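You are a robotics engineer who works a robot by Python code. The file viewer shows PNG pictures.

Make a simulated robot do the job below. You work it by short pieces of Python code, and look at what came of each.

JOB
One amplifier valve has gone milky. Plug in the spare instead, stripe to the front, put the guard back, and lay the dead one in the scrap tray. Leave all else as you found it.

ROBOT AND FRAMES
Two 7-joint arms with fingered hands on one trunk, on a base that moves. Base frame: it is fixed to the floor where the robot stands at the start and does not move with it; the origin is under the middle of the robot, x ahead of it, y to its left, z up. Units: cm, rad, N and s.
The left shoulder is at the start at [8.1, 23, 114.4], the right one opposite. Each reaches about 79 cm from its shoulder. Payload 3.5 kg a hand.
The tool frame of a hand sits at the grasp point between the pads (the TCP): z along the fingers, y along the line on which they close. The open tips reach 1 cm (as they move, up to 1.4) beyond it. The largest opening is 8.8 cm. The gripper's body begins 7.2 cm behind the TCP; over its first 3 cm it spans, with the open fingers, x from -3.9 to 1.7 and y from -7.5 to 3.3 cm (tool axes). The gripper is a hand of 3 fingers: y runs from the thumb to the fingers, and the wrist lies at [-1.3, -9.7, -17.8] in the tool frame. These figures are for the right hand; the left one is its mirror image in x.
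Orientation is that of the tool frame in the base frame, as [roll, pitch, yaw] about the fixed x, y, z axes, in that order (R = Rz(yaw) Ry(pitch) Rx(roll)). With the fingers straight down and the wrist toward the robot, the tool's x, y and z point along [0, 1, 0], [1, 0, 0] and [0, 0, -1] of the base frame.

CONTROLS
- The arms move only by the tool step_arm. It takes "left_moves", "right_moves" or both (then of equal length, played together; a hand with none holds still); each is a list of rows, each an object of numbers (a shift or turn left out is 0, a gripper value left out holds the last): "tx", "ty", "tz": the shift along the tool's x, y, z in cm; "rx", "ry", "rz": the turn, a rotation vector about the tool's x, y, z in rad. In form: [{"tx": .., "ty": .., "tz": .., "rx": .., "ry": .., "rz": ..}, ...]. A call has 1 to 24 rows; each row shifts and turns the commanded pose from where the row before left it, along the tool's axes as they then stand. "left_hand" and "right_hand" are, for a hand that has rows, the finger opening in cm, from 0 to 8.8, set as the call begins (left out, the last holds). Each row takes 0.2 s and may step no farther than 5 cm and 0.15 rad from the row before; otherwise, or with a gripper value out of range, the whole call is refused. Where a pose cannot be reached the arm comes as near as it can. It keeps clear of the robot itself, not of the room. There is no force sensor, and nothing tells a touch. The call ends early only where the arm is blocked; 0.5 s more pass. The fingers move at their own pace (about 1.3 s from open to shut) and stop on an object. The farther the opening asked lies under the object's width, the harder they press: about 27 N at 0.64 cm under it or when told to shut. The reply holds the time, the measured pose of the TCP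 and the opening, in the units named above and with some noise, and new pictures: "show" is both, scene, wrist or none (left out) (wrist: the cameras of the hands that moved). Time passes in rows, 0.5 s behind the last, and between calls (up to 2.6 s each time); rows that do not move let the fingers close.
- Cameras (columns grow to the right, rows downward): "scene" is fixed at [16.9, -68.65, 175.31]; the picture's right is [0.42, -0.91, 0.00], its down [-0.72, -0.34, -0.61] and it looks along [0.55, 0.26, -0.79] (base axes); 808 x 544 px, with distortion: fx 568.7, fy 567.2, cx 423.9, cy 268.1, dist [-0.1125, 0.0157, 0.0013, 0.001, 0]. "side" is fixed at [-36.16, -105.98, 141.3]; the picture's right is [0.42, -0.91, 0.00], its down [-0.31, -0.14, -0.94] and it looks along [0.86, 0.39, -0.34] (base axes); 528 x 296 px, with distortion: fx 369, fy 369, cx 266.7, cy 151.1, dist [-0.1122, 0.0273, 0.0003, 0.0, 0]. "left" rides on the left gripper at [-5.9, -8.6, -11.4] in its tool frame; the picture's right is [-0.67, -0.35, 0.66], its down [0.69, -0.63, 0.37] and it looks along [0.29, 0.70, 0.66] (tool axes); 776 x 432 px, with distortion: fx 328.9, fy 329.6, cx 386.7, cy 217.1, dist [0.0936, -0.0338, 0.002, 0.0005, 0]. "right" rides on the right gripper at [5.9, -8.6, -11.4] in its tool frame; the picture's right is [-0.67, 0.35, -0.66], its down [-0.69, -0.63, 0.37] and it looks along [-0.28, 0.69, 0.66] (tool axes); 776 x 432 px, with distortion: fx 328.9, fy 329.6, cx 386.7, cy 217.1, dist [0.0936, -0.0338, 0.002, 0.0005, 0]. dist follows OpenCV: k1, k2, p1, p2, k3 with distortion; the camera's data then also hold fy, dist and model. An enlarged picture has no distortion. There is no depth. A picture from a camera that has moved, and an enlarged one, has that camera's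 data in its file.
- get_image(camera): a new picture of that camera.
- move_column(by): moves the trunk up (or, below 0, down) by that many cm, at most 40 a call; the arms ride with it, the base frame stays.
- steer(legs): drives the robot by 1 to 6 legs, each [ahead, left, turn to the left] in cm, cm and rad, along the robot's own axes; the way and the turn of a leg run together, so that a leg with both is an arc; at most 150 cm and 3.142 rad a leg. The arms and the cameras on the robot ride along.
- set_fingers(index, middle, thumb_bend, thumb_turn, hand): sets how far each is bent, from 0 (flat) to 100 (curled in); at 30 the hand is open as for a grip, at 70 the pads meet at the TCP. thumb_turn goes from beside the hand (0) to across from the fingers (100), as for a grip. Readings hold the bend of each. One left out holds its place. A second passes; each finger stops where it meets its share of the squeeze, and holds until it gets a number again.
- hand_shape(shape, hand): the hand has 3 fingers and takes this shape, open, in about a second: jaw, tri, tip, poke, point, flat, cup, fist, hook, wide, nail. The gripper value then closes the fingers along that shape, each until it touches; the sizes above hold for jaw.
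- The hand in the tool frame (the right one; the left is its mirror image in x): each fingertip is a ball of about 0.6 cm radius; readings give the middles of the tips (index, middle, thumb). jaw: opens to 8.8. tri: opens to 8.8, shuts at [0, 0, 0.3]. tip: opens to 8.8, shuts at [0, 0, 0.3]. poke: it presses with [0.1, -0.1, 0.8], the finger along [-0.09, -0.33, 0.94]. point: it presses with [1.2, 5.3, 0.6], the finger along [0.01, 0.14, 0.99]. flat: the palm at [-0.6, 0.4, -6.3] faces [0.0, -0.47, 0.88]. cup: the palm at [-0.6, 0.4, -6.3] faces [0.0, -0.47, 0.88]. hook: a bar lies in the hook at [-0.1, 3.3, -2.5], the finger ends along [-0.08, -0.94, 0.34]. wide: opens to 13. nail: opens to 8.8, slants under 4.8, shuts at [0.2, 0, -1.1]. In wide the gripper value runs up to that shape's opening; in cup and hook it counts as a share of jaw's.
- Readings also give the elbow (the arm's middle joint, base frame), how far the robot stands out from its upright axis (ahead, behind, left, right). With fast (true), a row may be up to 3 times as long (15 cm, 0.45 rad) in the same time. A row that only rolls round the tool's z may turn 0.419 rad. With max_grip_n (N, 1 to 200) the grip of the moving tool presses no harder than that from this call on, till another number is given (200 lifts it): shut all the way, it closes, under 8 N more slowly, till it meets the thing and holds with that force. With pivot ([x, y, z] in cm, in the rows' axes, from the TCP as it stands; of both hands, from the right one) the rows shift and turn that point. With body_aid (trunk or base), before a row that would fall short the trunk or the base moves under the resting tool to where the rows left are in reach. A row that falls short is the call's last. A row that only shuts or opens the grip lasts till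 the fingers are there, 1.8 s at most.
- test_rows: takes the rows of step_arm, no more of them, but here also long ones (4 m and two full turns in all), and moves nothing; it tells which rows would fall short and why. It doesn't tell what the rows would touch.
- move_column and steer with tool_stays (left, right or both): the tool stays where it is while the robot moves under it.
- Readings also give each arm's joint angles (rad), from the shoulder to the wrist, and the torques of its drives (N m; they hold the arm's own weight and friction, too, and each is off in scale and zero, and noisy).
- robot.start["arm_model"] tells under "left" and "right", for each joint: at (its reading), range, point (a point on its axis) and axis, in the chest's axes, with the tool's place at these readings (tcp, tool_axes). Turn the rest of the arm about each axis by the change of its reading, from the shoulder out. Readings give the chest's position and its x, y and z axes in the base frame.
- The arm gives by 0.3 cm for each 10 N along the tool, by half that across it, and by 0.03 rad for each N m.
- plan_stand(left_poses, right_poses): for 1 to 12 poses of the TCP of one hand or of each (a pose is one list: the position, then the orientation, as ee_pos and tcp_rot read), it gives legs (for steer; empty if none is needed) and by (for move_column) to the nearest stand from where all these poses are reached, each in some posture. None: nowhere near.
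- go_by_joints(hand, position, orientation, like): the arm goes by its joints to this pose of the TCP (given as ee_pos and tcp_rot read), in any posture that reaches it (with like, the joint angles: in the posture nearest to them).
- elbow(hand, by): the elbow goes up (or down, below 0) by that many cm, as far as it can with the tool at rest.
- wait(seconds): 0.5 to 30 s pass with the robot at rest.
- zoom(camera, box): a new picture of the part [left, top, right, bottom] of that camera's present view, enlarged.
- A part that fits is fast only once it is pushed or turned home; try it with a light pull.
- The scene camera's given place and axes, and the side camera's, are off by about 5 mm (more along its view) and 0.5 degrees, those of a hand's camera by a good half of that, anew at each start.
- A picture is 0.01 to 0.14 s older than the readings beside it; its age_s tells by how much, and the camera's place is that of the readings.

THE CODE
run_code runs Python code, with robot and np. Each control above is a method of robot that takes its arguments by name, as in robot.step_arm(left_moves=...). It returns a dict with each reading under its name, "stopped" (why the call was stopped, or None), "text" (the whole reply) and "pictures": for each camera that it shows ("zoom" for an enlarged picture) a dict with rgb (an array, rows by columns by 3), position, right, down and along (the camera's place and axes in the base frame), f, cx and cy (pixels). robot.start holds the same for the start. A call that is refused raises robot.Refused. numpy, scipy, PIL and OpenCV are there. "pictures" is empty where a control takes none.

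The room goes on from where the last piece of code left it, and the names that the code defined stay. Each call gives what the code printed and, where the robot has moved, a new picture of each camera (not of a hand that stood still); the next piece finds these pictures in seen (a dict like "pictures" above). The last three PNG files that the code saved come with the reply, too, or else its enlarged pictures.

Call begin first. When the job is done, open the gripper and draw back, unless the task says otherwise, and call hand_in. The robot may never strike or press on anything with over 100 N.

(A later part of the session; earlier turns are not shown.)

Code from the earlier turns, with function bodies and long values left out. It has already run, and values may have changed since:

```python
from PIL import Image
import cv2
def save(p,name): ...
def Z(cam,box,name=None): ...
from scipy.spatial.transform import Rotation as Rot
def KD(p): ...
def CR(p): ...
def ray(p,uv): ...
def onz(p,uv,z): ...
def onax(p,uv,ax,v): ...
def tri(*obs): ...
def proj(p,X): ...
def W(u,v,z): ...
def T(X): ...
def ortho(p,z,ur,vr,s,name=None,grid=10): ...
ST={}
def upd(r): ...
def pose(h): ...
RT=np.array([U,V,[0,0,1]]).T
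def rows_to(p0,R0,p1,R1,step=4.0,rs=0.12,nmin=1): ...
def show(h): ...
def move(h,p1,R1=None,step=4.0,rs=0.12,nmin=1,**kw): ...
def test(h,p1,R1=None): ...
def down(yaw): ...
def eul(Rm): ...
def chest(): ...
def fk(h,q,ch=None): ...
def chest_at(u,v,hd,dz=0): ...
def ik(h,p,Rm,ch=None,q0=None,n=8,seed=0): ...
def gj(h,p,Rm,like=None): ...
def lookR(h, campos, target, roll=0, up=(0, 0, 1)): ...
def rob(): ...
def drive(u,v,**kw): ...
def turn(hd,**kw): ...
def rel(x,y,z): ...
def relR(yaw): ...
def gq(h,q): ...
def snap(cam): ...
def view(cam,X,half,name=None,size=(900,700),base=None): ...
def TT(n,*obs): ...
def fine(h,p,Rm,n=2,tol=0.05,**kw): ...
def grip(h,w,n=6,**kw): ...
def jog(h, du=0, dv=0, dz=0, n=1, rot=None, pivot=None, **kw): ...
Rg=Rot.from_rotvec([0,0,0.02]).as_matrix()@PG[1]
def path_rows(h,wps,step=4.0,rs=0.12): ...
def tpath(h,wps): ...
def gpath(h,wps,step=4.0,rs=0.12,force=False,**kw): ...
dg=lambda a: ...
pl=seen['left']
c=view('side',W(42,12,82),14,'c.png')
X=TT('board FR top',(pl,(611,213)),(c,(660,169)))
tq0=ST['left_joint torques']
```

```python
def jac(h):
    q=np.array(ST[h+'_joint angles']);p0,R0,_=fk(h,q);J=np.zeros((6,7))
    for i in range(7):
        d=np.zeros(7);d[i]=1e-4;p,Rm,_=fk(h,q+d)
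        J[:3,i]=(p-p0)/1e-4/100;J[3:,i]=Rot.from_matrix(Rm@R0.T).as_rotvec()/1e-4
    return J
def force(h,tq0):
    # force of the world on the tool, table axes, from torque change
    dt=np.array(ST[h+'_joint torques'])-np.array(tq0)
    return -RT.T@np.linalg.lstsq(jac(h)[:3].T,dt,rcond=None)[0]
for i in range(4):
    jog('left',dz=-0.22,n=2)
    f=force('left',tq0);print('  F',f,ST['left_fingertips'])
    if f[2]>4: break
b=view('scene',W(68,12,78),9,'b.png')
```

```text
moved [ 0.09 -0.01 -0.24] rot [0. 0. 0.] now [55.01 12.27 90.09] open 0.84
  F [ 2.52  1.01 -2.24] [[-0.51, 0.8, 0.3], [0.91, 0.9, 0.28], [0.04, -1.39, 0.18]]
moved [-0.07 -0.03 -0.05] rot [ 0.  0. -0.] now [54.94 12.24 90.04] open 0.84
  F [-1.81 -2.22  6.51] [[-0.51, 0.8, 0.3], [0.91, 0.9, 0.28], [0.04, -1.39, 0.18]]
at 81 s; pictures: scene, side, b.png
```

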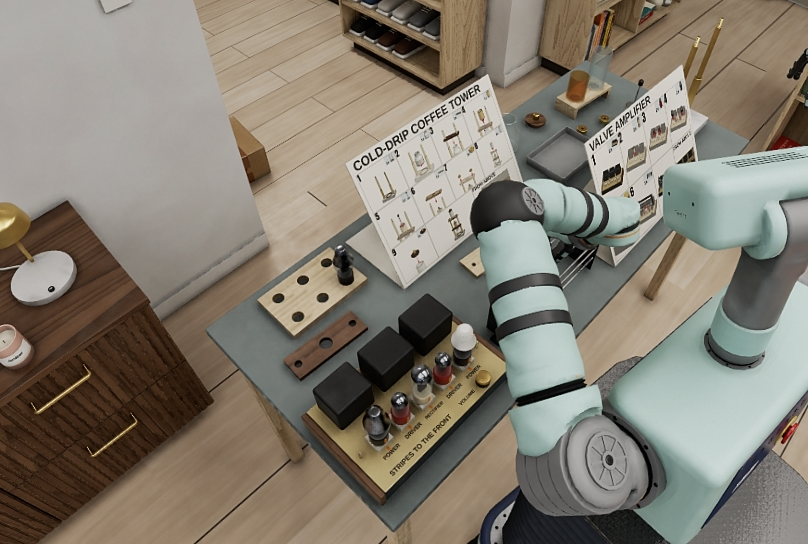

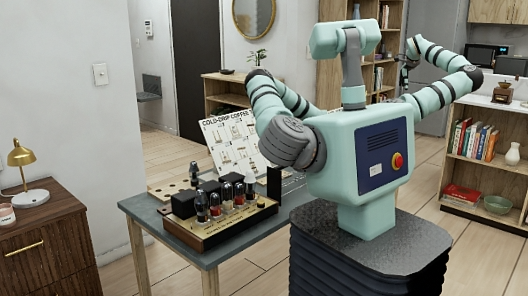

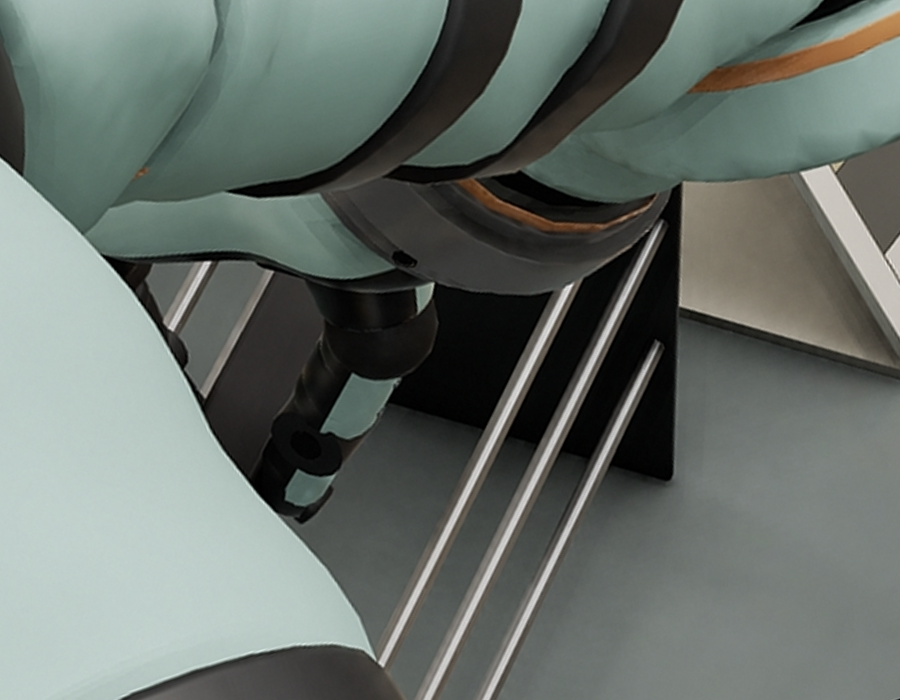

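```python
PP=pose('left')
grip('left',3.0,5)
gpath('left',[(PP[0]+[0,0,3],PP[1])],step=1)
gP=snap('left');save(gP,'a.png')
gpath('left',[(PP[0]+[0,0,14],PP[1]),(W(30,16,106),dg(85)),(W(14,18,104),dg(75))],step=3)
```

```text
opening 3.07 tips [[-0.45, 2.09, 0.32], [0.85, 2.17, 0.33], [-0.01, -2.23, 0.19]] bend [57.0, 57.0, 56.0, 100.0]
every row is in reach
err [ 0.17 -0.04  0.16] [-0. -0. -0.]
left T [55.11 12.2  93.2 ] x [-1.   -0.02  0.  ] y [-0.02  1.   -0.  ] z [-0. -0. -1.] open 3.07 q [2.264, 0.169, -1.751, 1.656, -2.201, 1.569, -1.44] elbow [ 29.19   7.67 124.96]
every row is in reach
err [-0.31  0.03 -0.02] [0.01 0.   0.01]
left T [ 13.69  18.03 103.98] x [-0.97  0.25  0.  ] y [0.25 0.97 0.01] z [-0.    0.01 -1.  ] open 3.07 q [2.265, 1.868, -1.876, 2.428, -2.107, 1.25, -2.503] elbow [-13.95  -7.47 123.44]
at 90 s; pictures: scene, left, side, a.png
```

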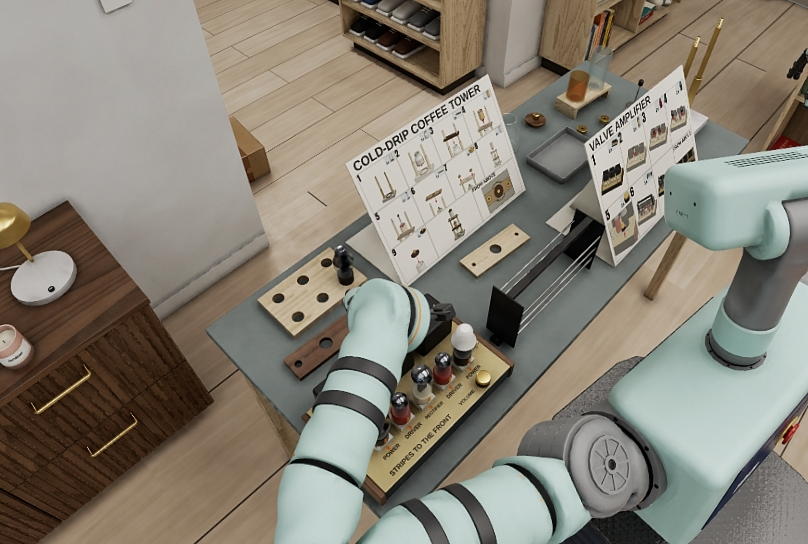

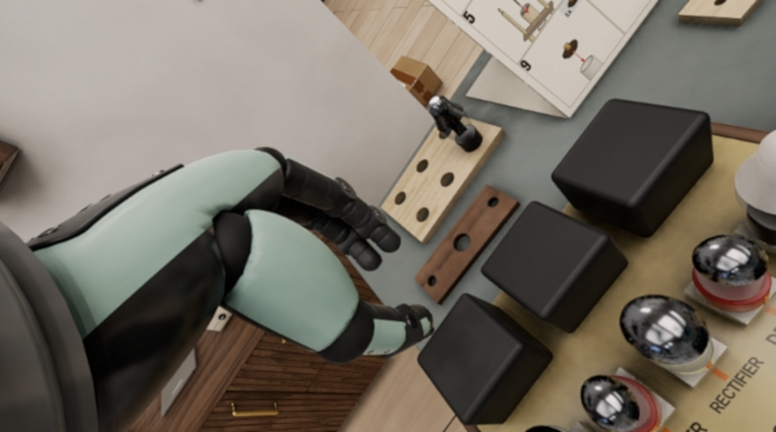

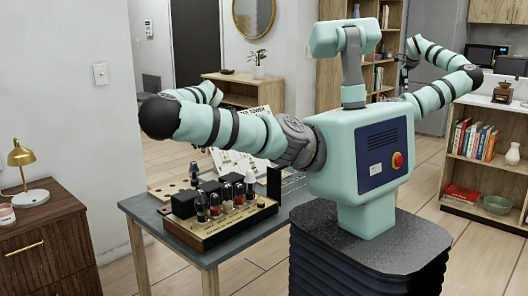

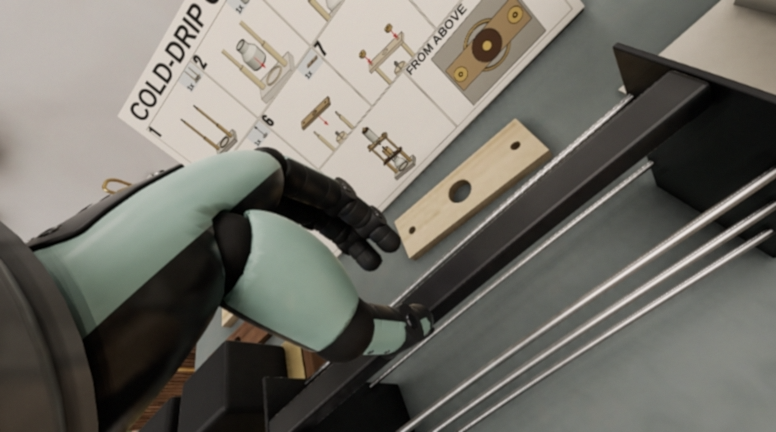

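```python
turn(np.radians(90))
gpath('left',[(W(20,12,102),dg(90))],left_hand=6.5)
d1=view('left',W(29,12.2,87.5),8,'a.png',size=(800,800))
d2=view('side',W(29,12.2,87.5),8,'b.png',size=(800,800))
```

```text
[ 35.16 -27.61   1.57]
every row is in reach
err [-0.13 -0.1   0.12] [-0. -0.  0.]
left T [ 19.87  11.9  102.12] x [-1. -0. -0.] y [-0.  1. -0.] z [ 0. -0. -1.] open 6.4 q [2.904, 1.054, -2.532, 2.513, -2.124, 0.85, -1.433] elbow [  0.35  -8.1  139.94]
at 92 s; pictures: scene, right, left, side, a.png, b.png
```

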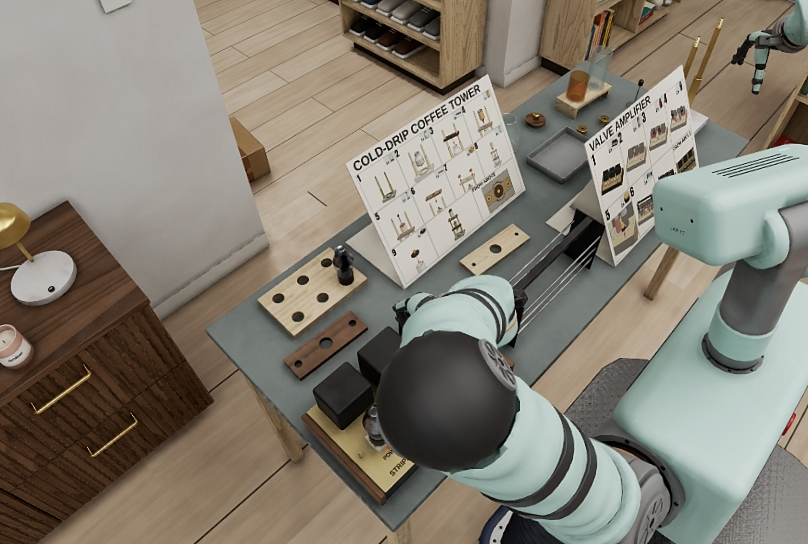

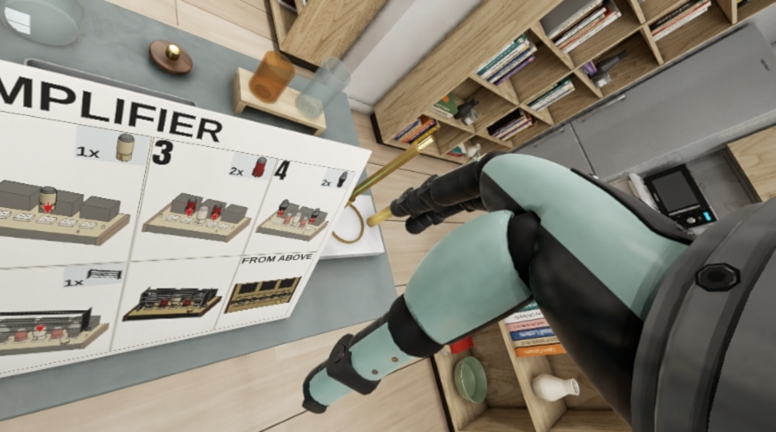

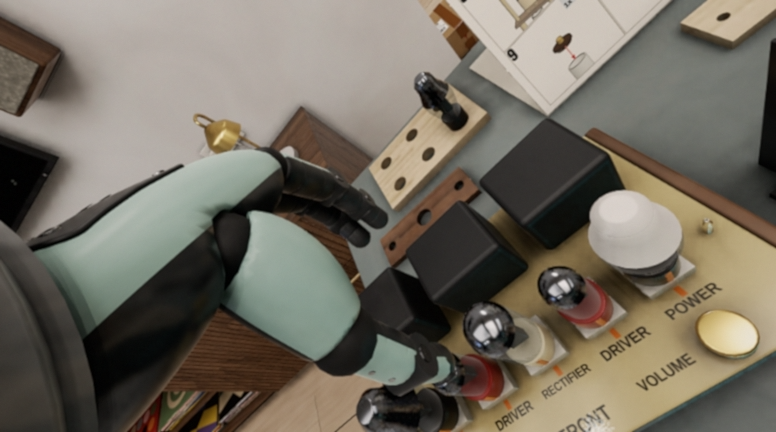

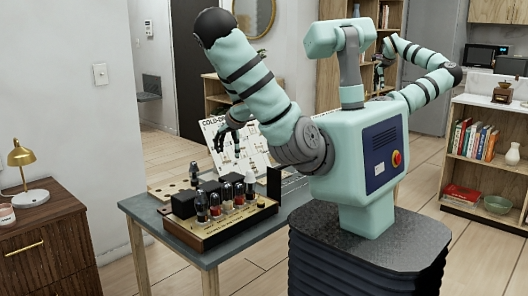

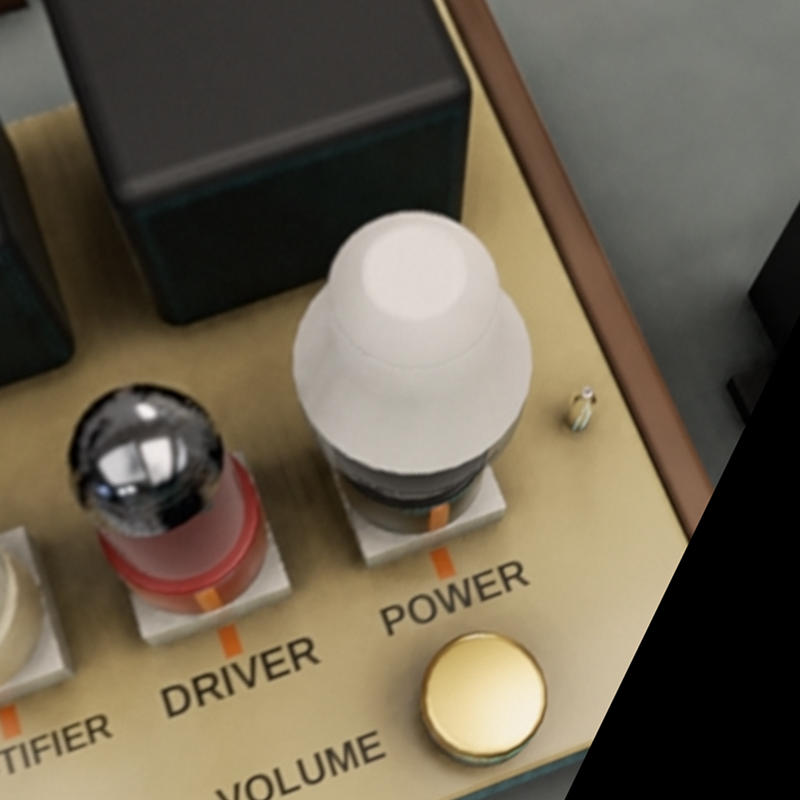

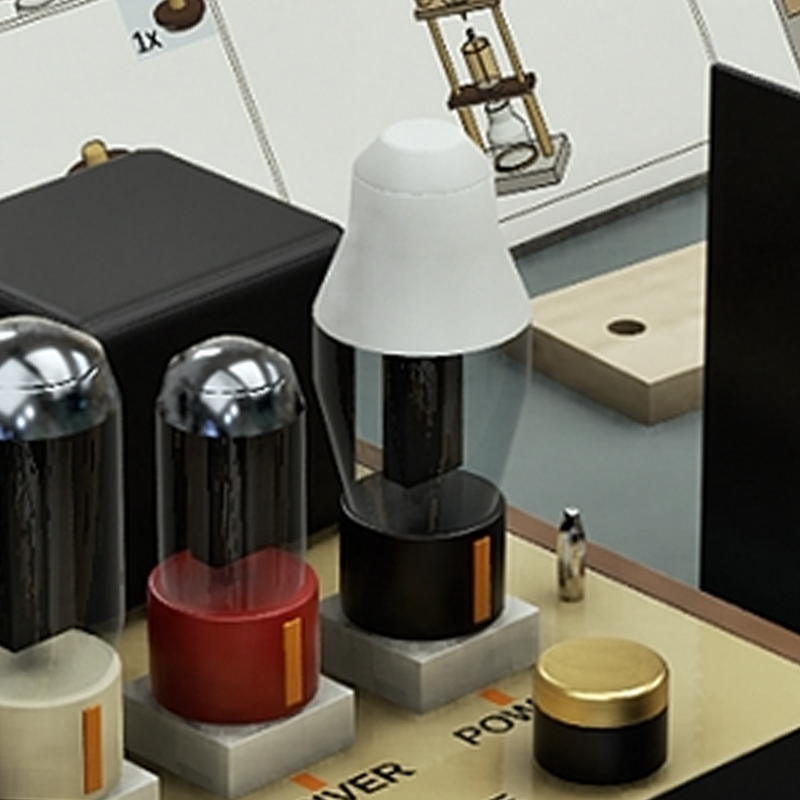

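```python
TT('dead top',(d1,(414,271)),(d2,(422,135)))
TT('pin R top',(d1,(587,392)),(d2,(572,511)))
TT('socket FL top',(d1,(366,556)),(d2,(418,659)))
TT('socket FR top',(d1,(507,506)),(d2,(539,613)))
gpath('left',[(W(24,18,104),dg(90))])
drive(35,-33.5)
gpath('left',[(W(29.2,12.2,98),dg(90))],step=2)
r=upd(robot.elbow(hand='left',by=-10));show('left')
d3=view('left',W(29,12.2,87.5),8,'a.png',size=(800,800))
```

```text
dead top [29.37 12.17 93.18] [0.15 0.15]
pin R top [33.71 12.14 83.46] [0.13 0.13]
socket FL top [27.63 10.42 82.85] [0.12 0.12]
socket FR top [31.09 10.45 82.64] [0.11 0.11]
every row is in reach
err [ 0.03  0.28 -0.02] [-0. -0. -0.]
left T [ 24.03  18.28 103.98] x [-1.  0. -0.] y [ 0.  1. -0.] z [ 0. -0. -1.] open 6.4 q [2.667, 1.023, -2.244, 2.239, -1.988, 0.997, -1.698] elbow [  0.76  -3.25 137.25]
[-5.888374196772149, 0.18151704004081454, 0.0] -> [ 35.02 -33.52   1.57]
every row is in reach
err [ 0.27 -0.06 -0.01] [ 0. -0.  0.]
left T [29.47 12.14 97.99] x [-1. -0. -0.] y [-0.  1.  0.] z [ 0.  0. -1.] open 6.4 q [2.473, 0.791, -2.126, 2.196, -2.197, 1.075, -1.426] elbow [  6.6   -3.48 134.44]
left T [29.37 11.99 97.94] x [-1. -0. -0.] y [-0.  1.  0.] z [ 0.  0. -1.] open 6.4 q [2.014, 0.92, -1.613, 2.204, -2.482, 1.6, -1.796] elbow [  0.77   1.12 124.69]
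at 99 s; pictures: scene, right, left, side, a.png
```

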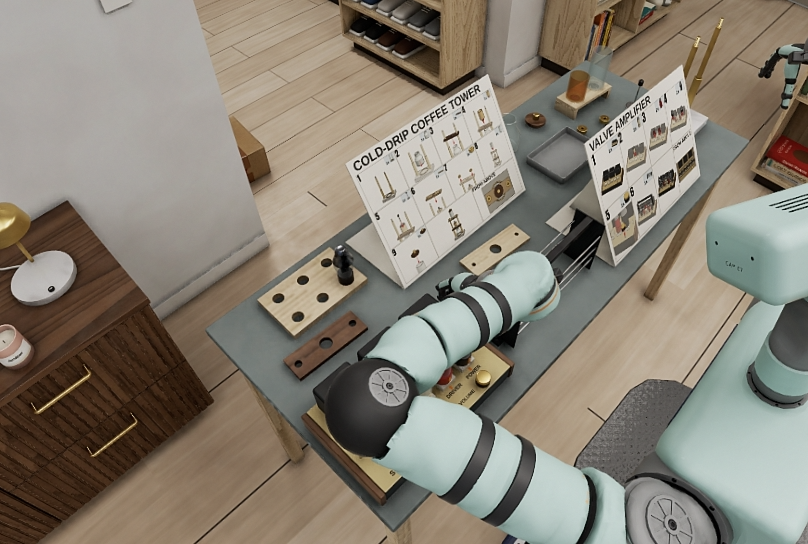

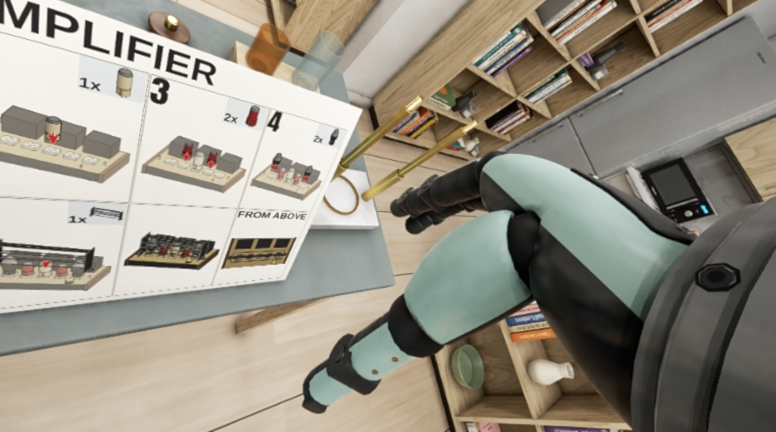

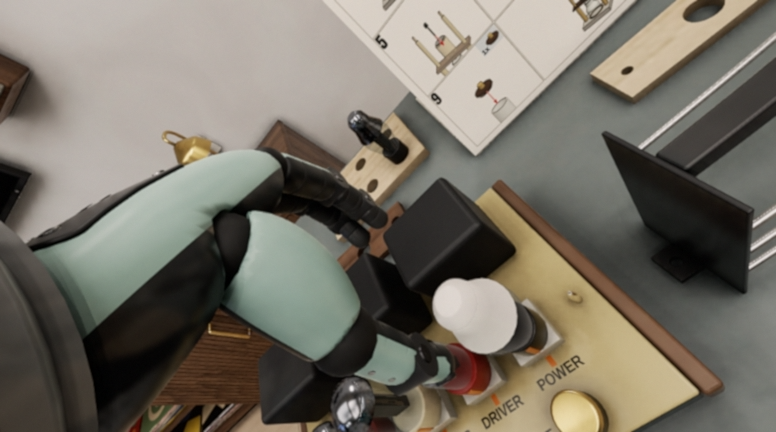

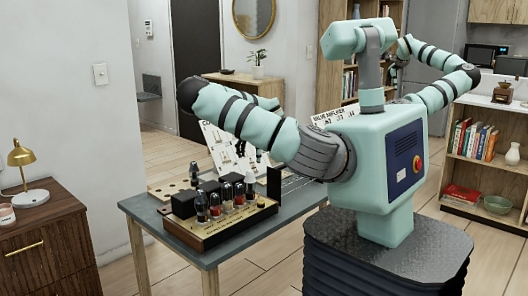

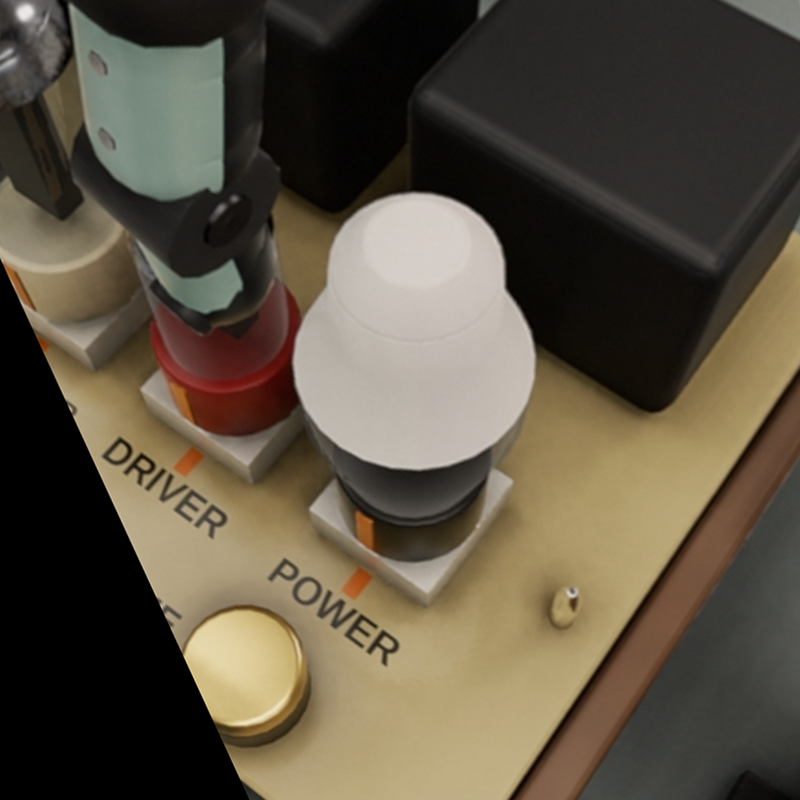

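```python
TT('dead top',(d1,(414,271)),(d3,(418,243)))
TT('pin R top',(d1,(587,392)),(d3,(572,593)))
TT('socket FL top',(d1,(366,556)),(d3,(310,510)))
TT('socket FR top',(d1,(507,506)),(d3,(430,593)))
TT('mark',(d1,(442,563)),(d3,(357,584)))
TT('knob',(d1,(484,692)),(d3,(244,668)))
print(T(onz(d3,(513,482),82.75)))
def tips(h):
    p,Rm=pose(h);return p+np.array(ST[h+'_fingertips'])@Rm.T
def draw(v,pts,name,circ=0.0,lines=()):
    im=np.ascontiguousarray(v['rgb']).copy()
    for X in pts:
        q=proj(v,X)[0];r=v['f']*circ/np.linalg.norm(np.array(X)-v['position'])
        cv2.circle(im,(int(q[0]*16),int(q[1]*16)),max(24,int(r*16)),(0,255,0),1,cv2.LINE_AA,4)
    for l in lines:
        q=(proj(v,l)*16).astype(np.int32);cv2.polylines(im,[q],False,(0,255,0),1,cv2.LINE_AA,4)
    Image.fromarray(im).save(name)
a=view('left',pose('left')[0],6,None,size=(800,800));draw(a,tips('left'),'a.png',0.6)
b=view('side',pose('left')[0]-[0,0,2],8,None,size=(800,800));draw(b,list(tips('left')),'b.png',0.6)
for cp in [(46,-4,97),(44,-2,100),(50,0,104)]:
  for roll in [-0.6,0,0.6]:
    p,Rm=lookR('right',W(*cp),W(29,12,84),roll)
    o=ik('right',p,Rm,q0=[2.2,1.4,-1.6,2.2,-2.0,1.5,-2.2],n=2)[0]
    print(cp,roll,T(p),round(o[2],2),o[3],'wrist',T(fk('right',o[3])[2][5]))
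```

```text
dead top [29.27 12.29 93.23] [0.01 0.01]
pin R top [33.66 12.27 83.36] [0.01 0.01]
socket FL top [27.57 10.58 82.58] [0.01 0.01]
socket FR top [31.02 10.57 82.65] [0.04 0.04]
mark [29.27 10.09 81.33] [0.02 0.02]
knob [28.89  6.7  83.29] [0. 0.]
[31.02 13.94 82.75]
(46, -4, 97) -0.6 [38.4   7.09 89.39] 0.0 [ 1.7   0.97 -1.66  2.36  0.92 -0.98  0.7 ] wrist [ 46.44  -1.   106.17]
(46, -4, 97) 0 [38.51  6.1  88.01] 0.0 [ 1.28  1.08 -1.32  2.31  1.02 -0.79  0.76] wrist [ 50.61   1.35 103.6 ]
(46, -4, 97) 0.6 [37.87  4.75 87.2 ] 0.0 [ 0.91  1.07 -1.07  2.27  1.01 -0.6   0.96] wrist [53.84  1.21 99.21]
(44, -2, 100) -0.6 [37.32  8.16 90.46] 0.0 [ 2.3   0.73 -2.18  2.22  0.91 -0.51  0.9 ] wrist [ 43.41   1.95 108.8 ]
(44, -2, 100) 0 [37.59  7.02 89.22] 0.01 [ 1.95  0.97 -1.94  2.21  1.03 -0.46  0.99] wrist [ 47.86   4.06 106.47]
(44, -2, 100) 0.6 [37.04  5.59 88.48] 0.0 [ 1.25  1.08 -1.3   2.23  1.17 -0.64  1.1 ] wrist [ 51.55   3.49 102.52]
(50, 0, 104) -0.6 [41.41  8.21 94.13] 0.02 [ 2.    1.09 -1.79  2.25 -1.89  0.73  2.66] wrist [ 48.3    3.84 112.71]
(50, 0, 104) 0 [41.96  7.15 92.91] 0.0 [ 2.3   1.01 -2.3   2.16 -0.55  0.2   2.16] wrist [ 52.19   6.87 110.43]
(50, 0, 104) 0.6 [41.77  5.62 92.2 ] 0.0 [ 2.06  1.16 -2.18  2.15 -0.09  0.22  2.07] wrist [ 56.02   7.12 106.57]
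at 99 s; pictures: a.png, b.png
```

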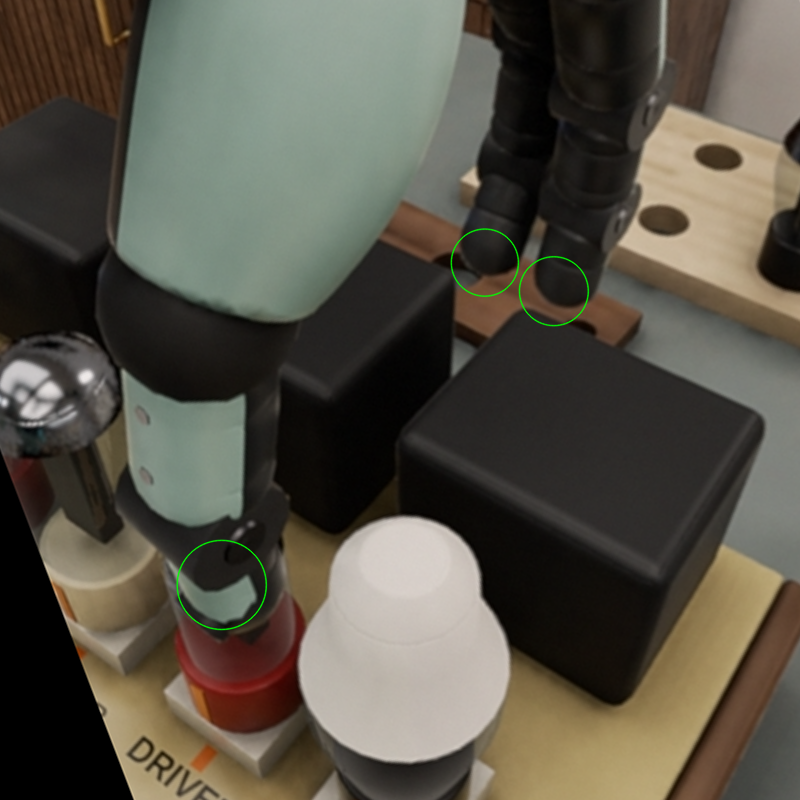

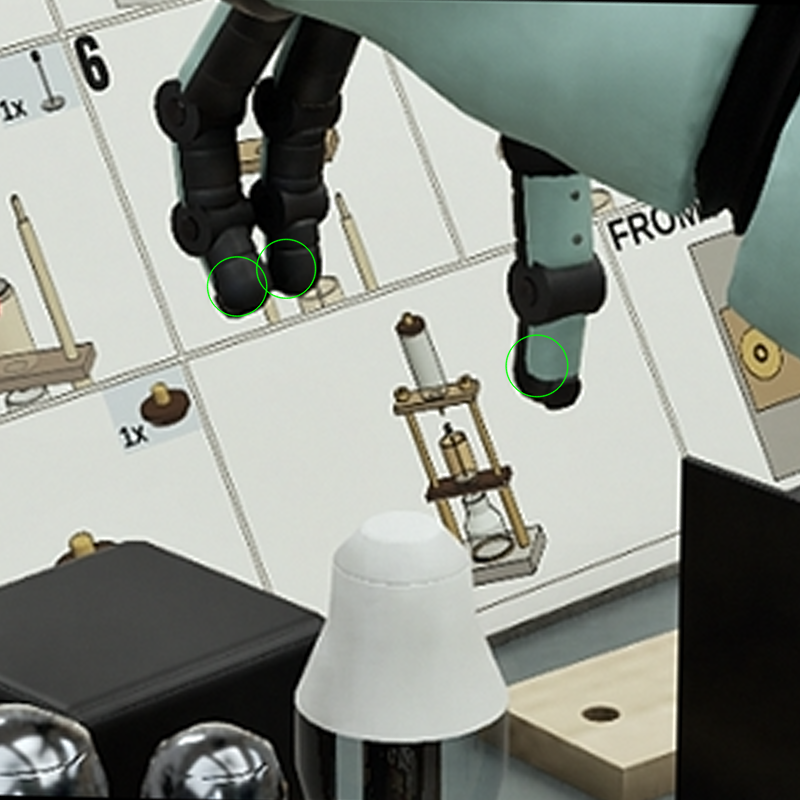

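```python
print('transformer',T(onz(d3,(655,410),81.4)),T(onz(d1,(180,324),81.4)))
TT('transf top FR',(d1,(464,85)),(d3,(714,268)))
S=np.array([29.35,12.12])
gpath('left',[(W(S[0],S[1],95),dg(90))],step=1.5,left_hand=5.6)
grip('left',5.6,2)
gpath('left',[(W(S[0],S[1],91),dg(90))],step=1)
a=view('left',W(S[0],S[1],88),7,'a.png',size=(800,800))
b=view('side',W(S[0],S[1],88),8,'b.png',size=(800,800))
```

```text
transformer [32.59 18.27 81.4 ] [25.28 18.08 81.4 ]
transf top FR [32.6  18.03 88.39] [0. 0.]
every row is in reach
err [-0.05  0.04  0.07] [ 0.    0.   -0.01]
left T [29.3  12.16 95.07] x [-1.    0.01  0.  ] y [0.01 1.   0.  ] z [-0.  0. -1.] open 5.46 q [1.962, 0.894, -1.655, 2.204, -2.557, 1.574, -1.751] elbow [  0.85   1.6  123.06]
opening 5.52 tips [[-0.46, 3.35, 0.27], [0.92, 3.45, 0.36], [0.02, -3.36, 0.33]] bend [45.0, 45.0, 45.0, 99.0]
every row is in reach
err [-0.08  0.17 -0.13] [-0.01 -0.   -0.  ]
left T [29.27 12.29 90.87] x [-1.  0. -0.] y [ 0.    1.   -0.01] z [ 0.   -0.01 -1.  ] open 5.52 q [1.887, 0.843, -1.71, 2.189, -2.66, 1.555, -1.679] elbow [  1.44   2.79 120.2 ]
at 101 s; pictures: scene, left, side, a.png, b.png
```

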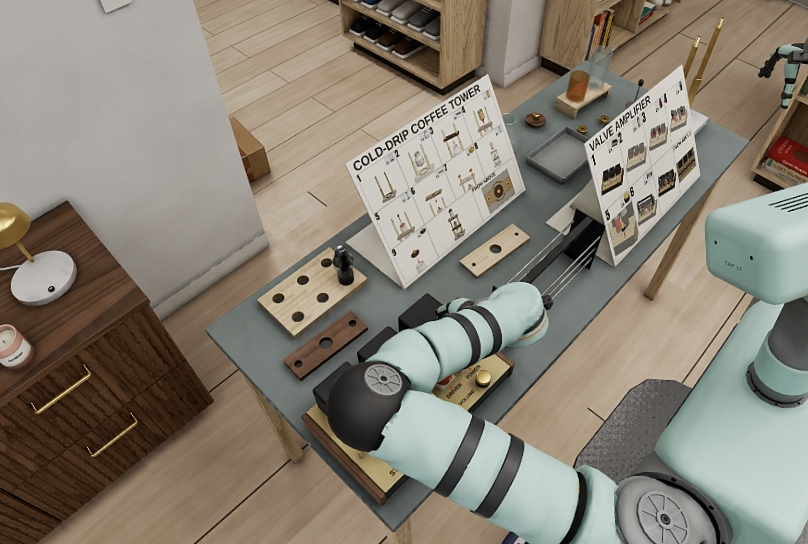

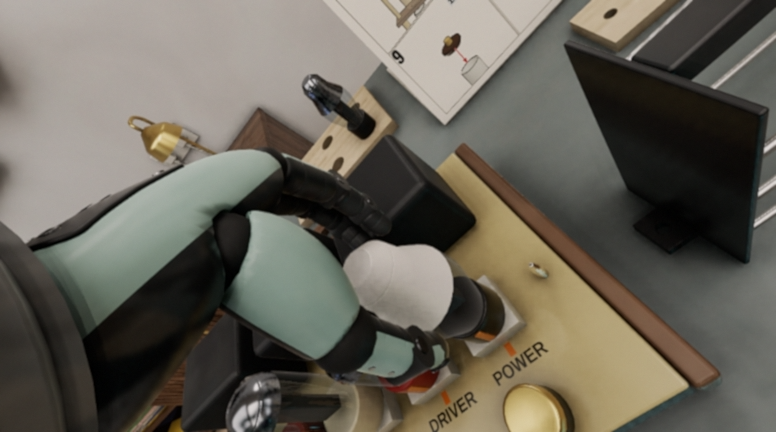

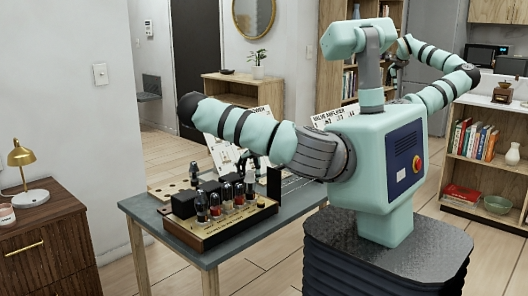

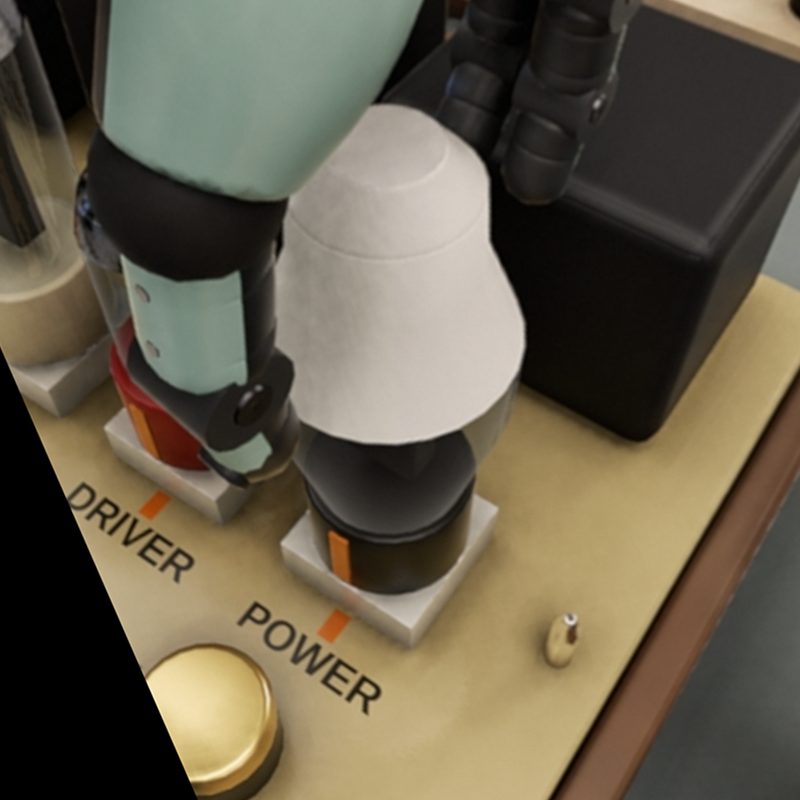

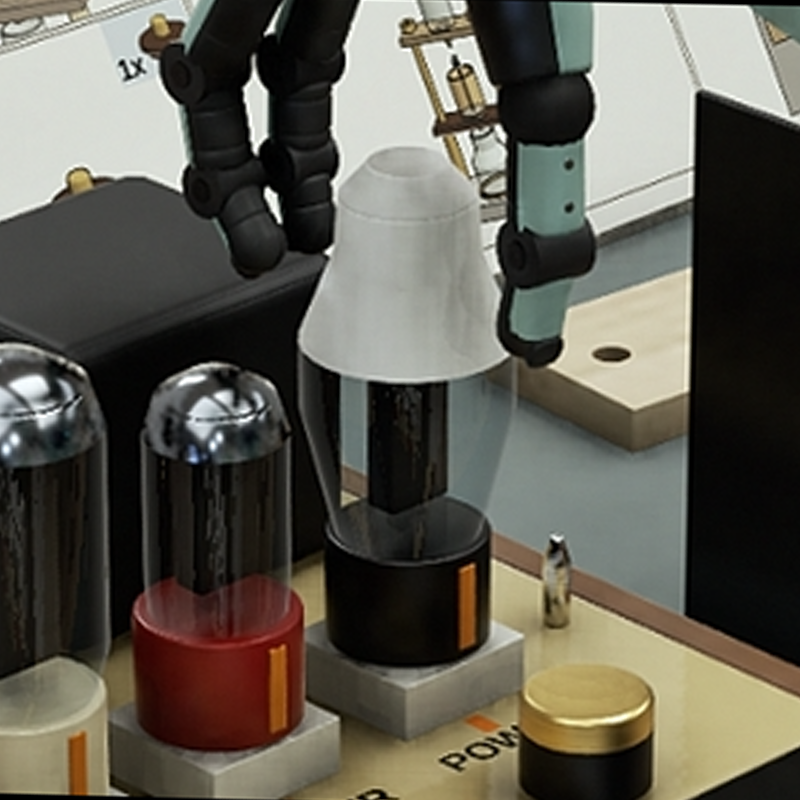

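```python
r=upd(robot.elbow(hand='left',by=7));show('left')
gpath('left',[(W(29.42,12.12,89.0),dg(90))],step=0.7)
fine('left',W(29.42,12.12,89.0),dg(90),n=2,tol=0.08)
show('left');tq0=ST['left_joint torques']
pre=view('left',W(S[0],S[1],85),6,None,size=(800,800))
grip('left',0,10,max_grip_n=15)
show('left');print(force('left',tq0))
PD=pose('left')
dA=view('left',W(S[0],S[1],85),6,'a.png',size=(800,800))
dB=view('side',W(S[0],S[1],88),8,'b.png',size=(800,800))
```

```text
left T [29.44 12.32 90.84] x [-1.  0. -0.] y [ 0.    1.   -0.01] z [ 0.   -0.01 -1.  ] open 5.52 q [2.154, 0.759, -2.018, 2.175, -2.51, 1.255, -1.395] elbow [  5.72   1.45 127.18]
every row is in reach
err [ 0.02 -0.07  0.19] [0.   0.   0.01]
left T [29.44 12.05 89.19] x [-1.   -0.01  0.  ] y [-0.01  1.    0.  ] z [-0.  0. -1.] open 5.52 q [2.117, 0.723, -2.033, 2.171, -2.576, 1.279, -1.344] elbow [  6.36   1.97 126.05]
err [-0.11 -0.03 -0.12] rot [ 0.    0.   -0.01]
err [0.03 0.08 0.18] rot [-0.01 -0.    0.  ]
left T [29.43 12.2  89.18] x [-1. -0. -0.] y [-0.  1. -0.] z [ 0. -0. -1.] open 5.52 q [2.114, 0.73, -2.03, 2.166, -2.571, 1.269, -1.351] elbow [  6.     2.36 125.84]
opening 3.55 tips [[-0.62, 2.33, 0.3], [0.84, 2.39, 0.35], [0.05, -2.59, 0.34]] bend [54.0, 54.0, 55.0, 100.0]
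left T [29.43 12.22 89.18] x [-1. -0. -0.] y [-0.  1. -0.] z [ 0. -0. -1.] open 3.55 q [2.115, 0.73, -2.03, 2.166, -2.571, 1.269, -1.351] elbow [  6.     2.36 125.84]
[-1.26 -0.83  1.85]
at 107 s; pictures: scene, left, side, a.png, b.png
```

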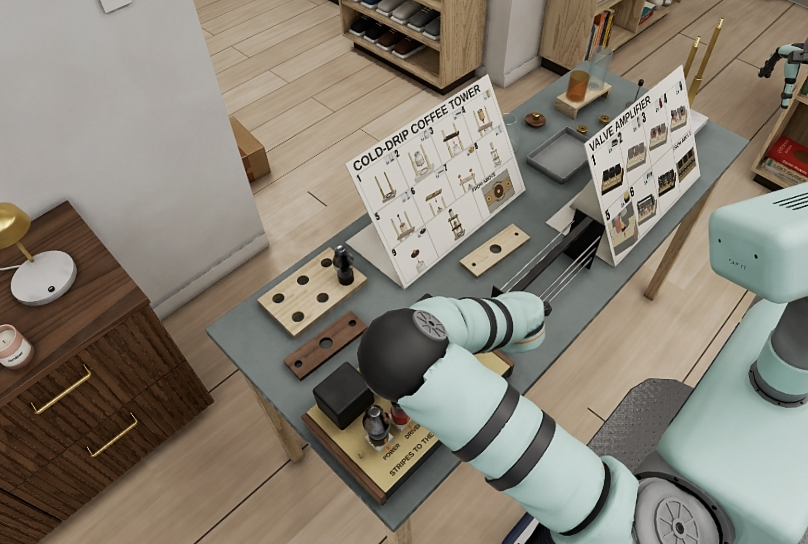

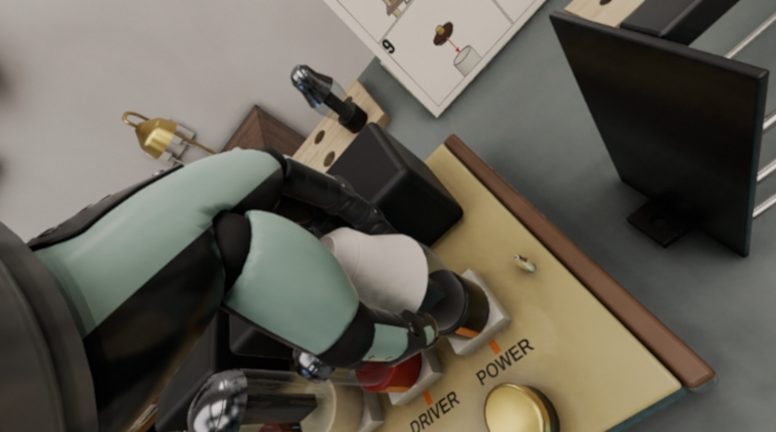

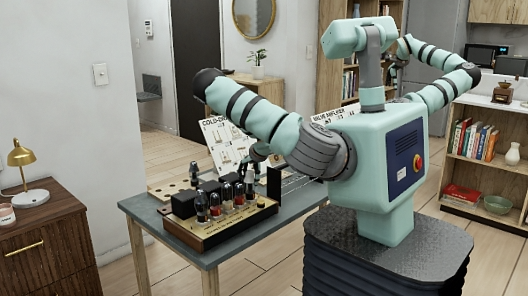

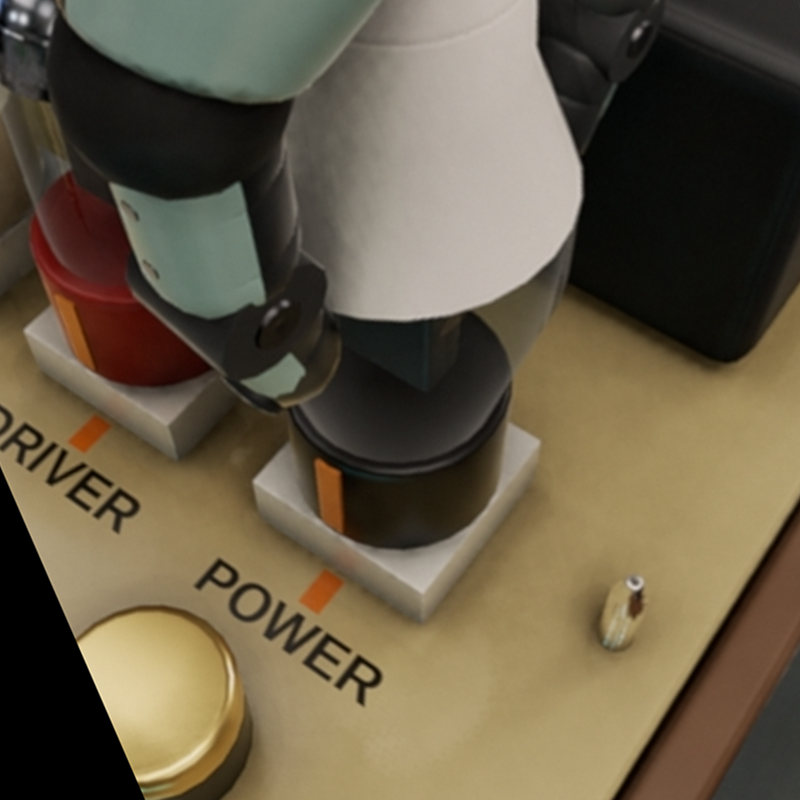

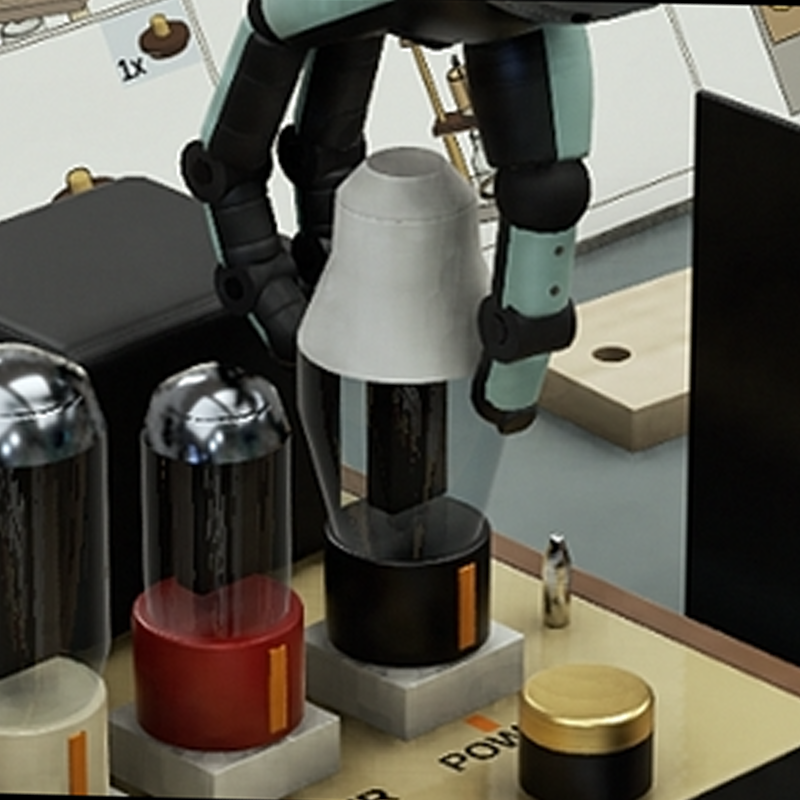

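```python
SK=W(29.3,12.25,83.3)
refA=view('left',SK,3.5,'a.png',size=(800,800))
refB=view('side',SK,4.5,'b.png',size=(800,800))
tq0=ST['left_joint torques']
for i in range(5):
    jog('left',dz=0.25,n=2)
    f=force('left',tq0);print('  F',f,ST['left_fingertips'])
    if abs(f[2])>25: break
c=view('side',W(S[0],S[1],88),8,'c.png',size=(800,800))
```

```text
moved [0.01 0.01 0.04] rot [0. 0. 0.] now [29.44 12.23 89.22] open 3.52
  F [ 0.73 -0.78 -3.69] [[-0.48, 2.34, 0.3], [0.84, 2.39, 0.35], [0.05, -2.59, 0.34]]
moved [-0.07 -0.12  0.05] rot [-0. -0. -0.] now [29.37 12.11 89.27] open 3.52
  F [ 3.02  0.13 -8.89] [[-0.48, 2.34, 0.3], [0.84, 2.39, 0.35], [0.05, -2.59, 0.34]]
moved [0.06 0.16 0.14] rot [0. 0. 0.] now [29.44 12.27 89.41] open 3.49
  F [  1.49   0.33 -11.35] [[-0.48, 2.34, 0.3], [0.84, 2.39, 0.35], [0.05, -2.59, 0.34]]
moved [ 0.03 -0.11  0.48] rot [ 0. -0.  0.] now [29.46 12.16 89.89] open 3.48
  F [ 1.98  0.53 -5.28] [[-0.48, 2.34, 0.3], [0.84, 2.39, 0.35], [0.05, -2.59, 0.34]]
moved [-0.08 -0.04  0.35] rot [-0.   -0.    0.01] now [29.38 12.12 90.24] open 3.48
  F [ 1.21 -0.03 -2.79] [[-0.48, 2.34, 0.3], [0.84, 2.39, 0.35], [0.05, -2.59, 0.34]]
at 111 s; pictures: scene, left, side, a.png, b.png, c.png
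```

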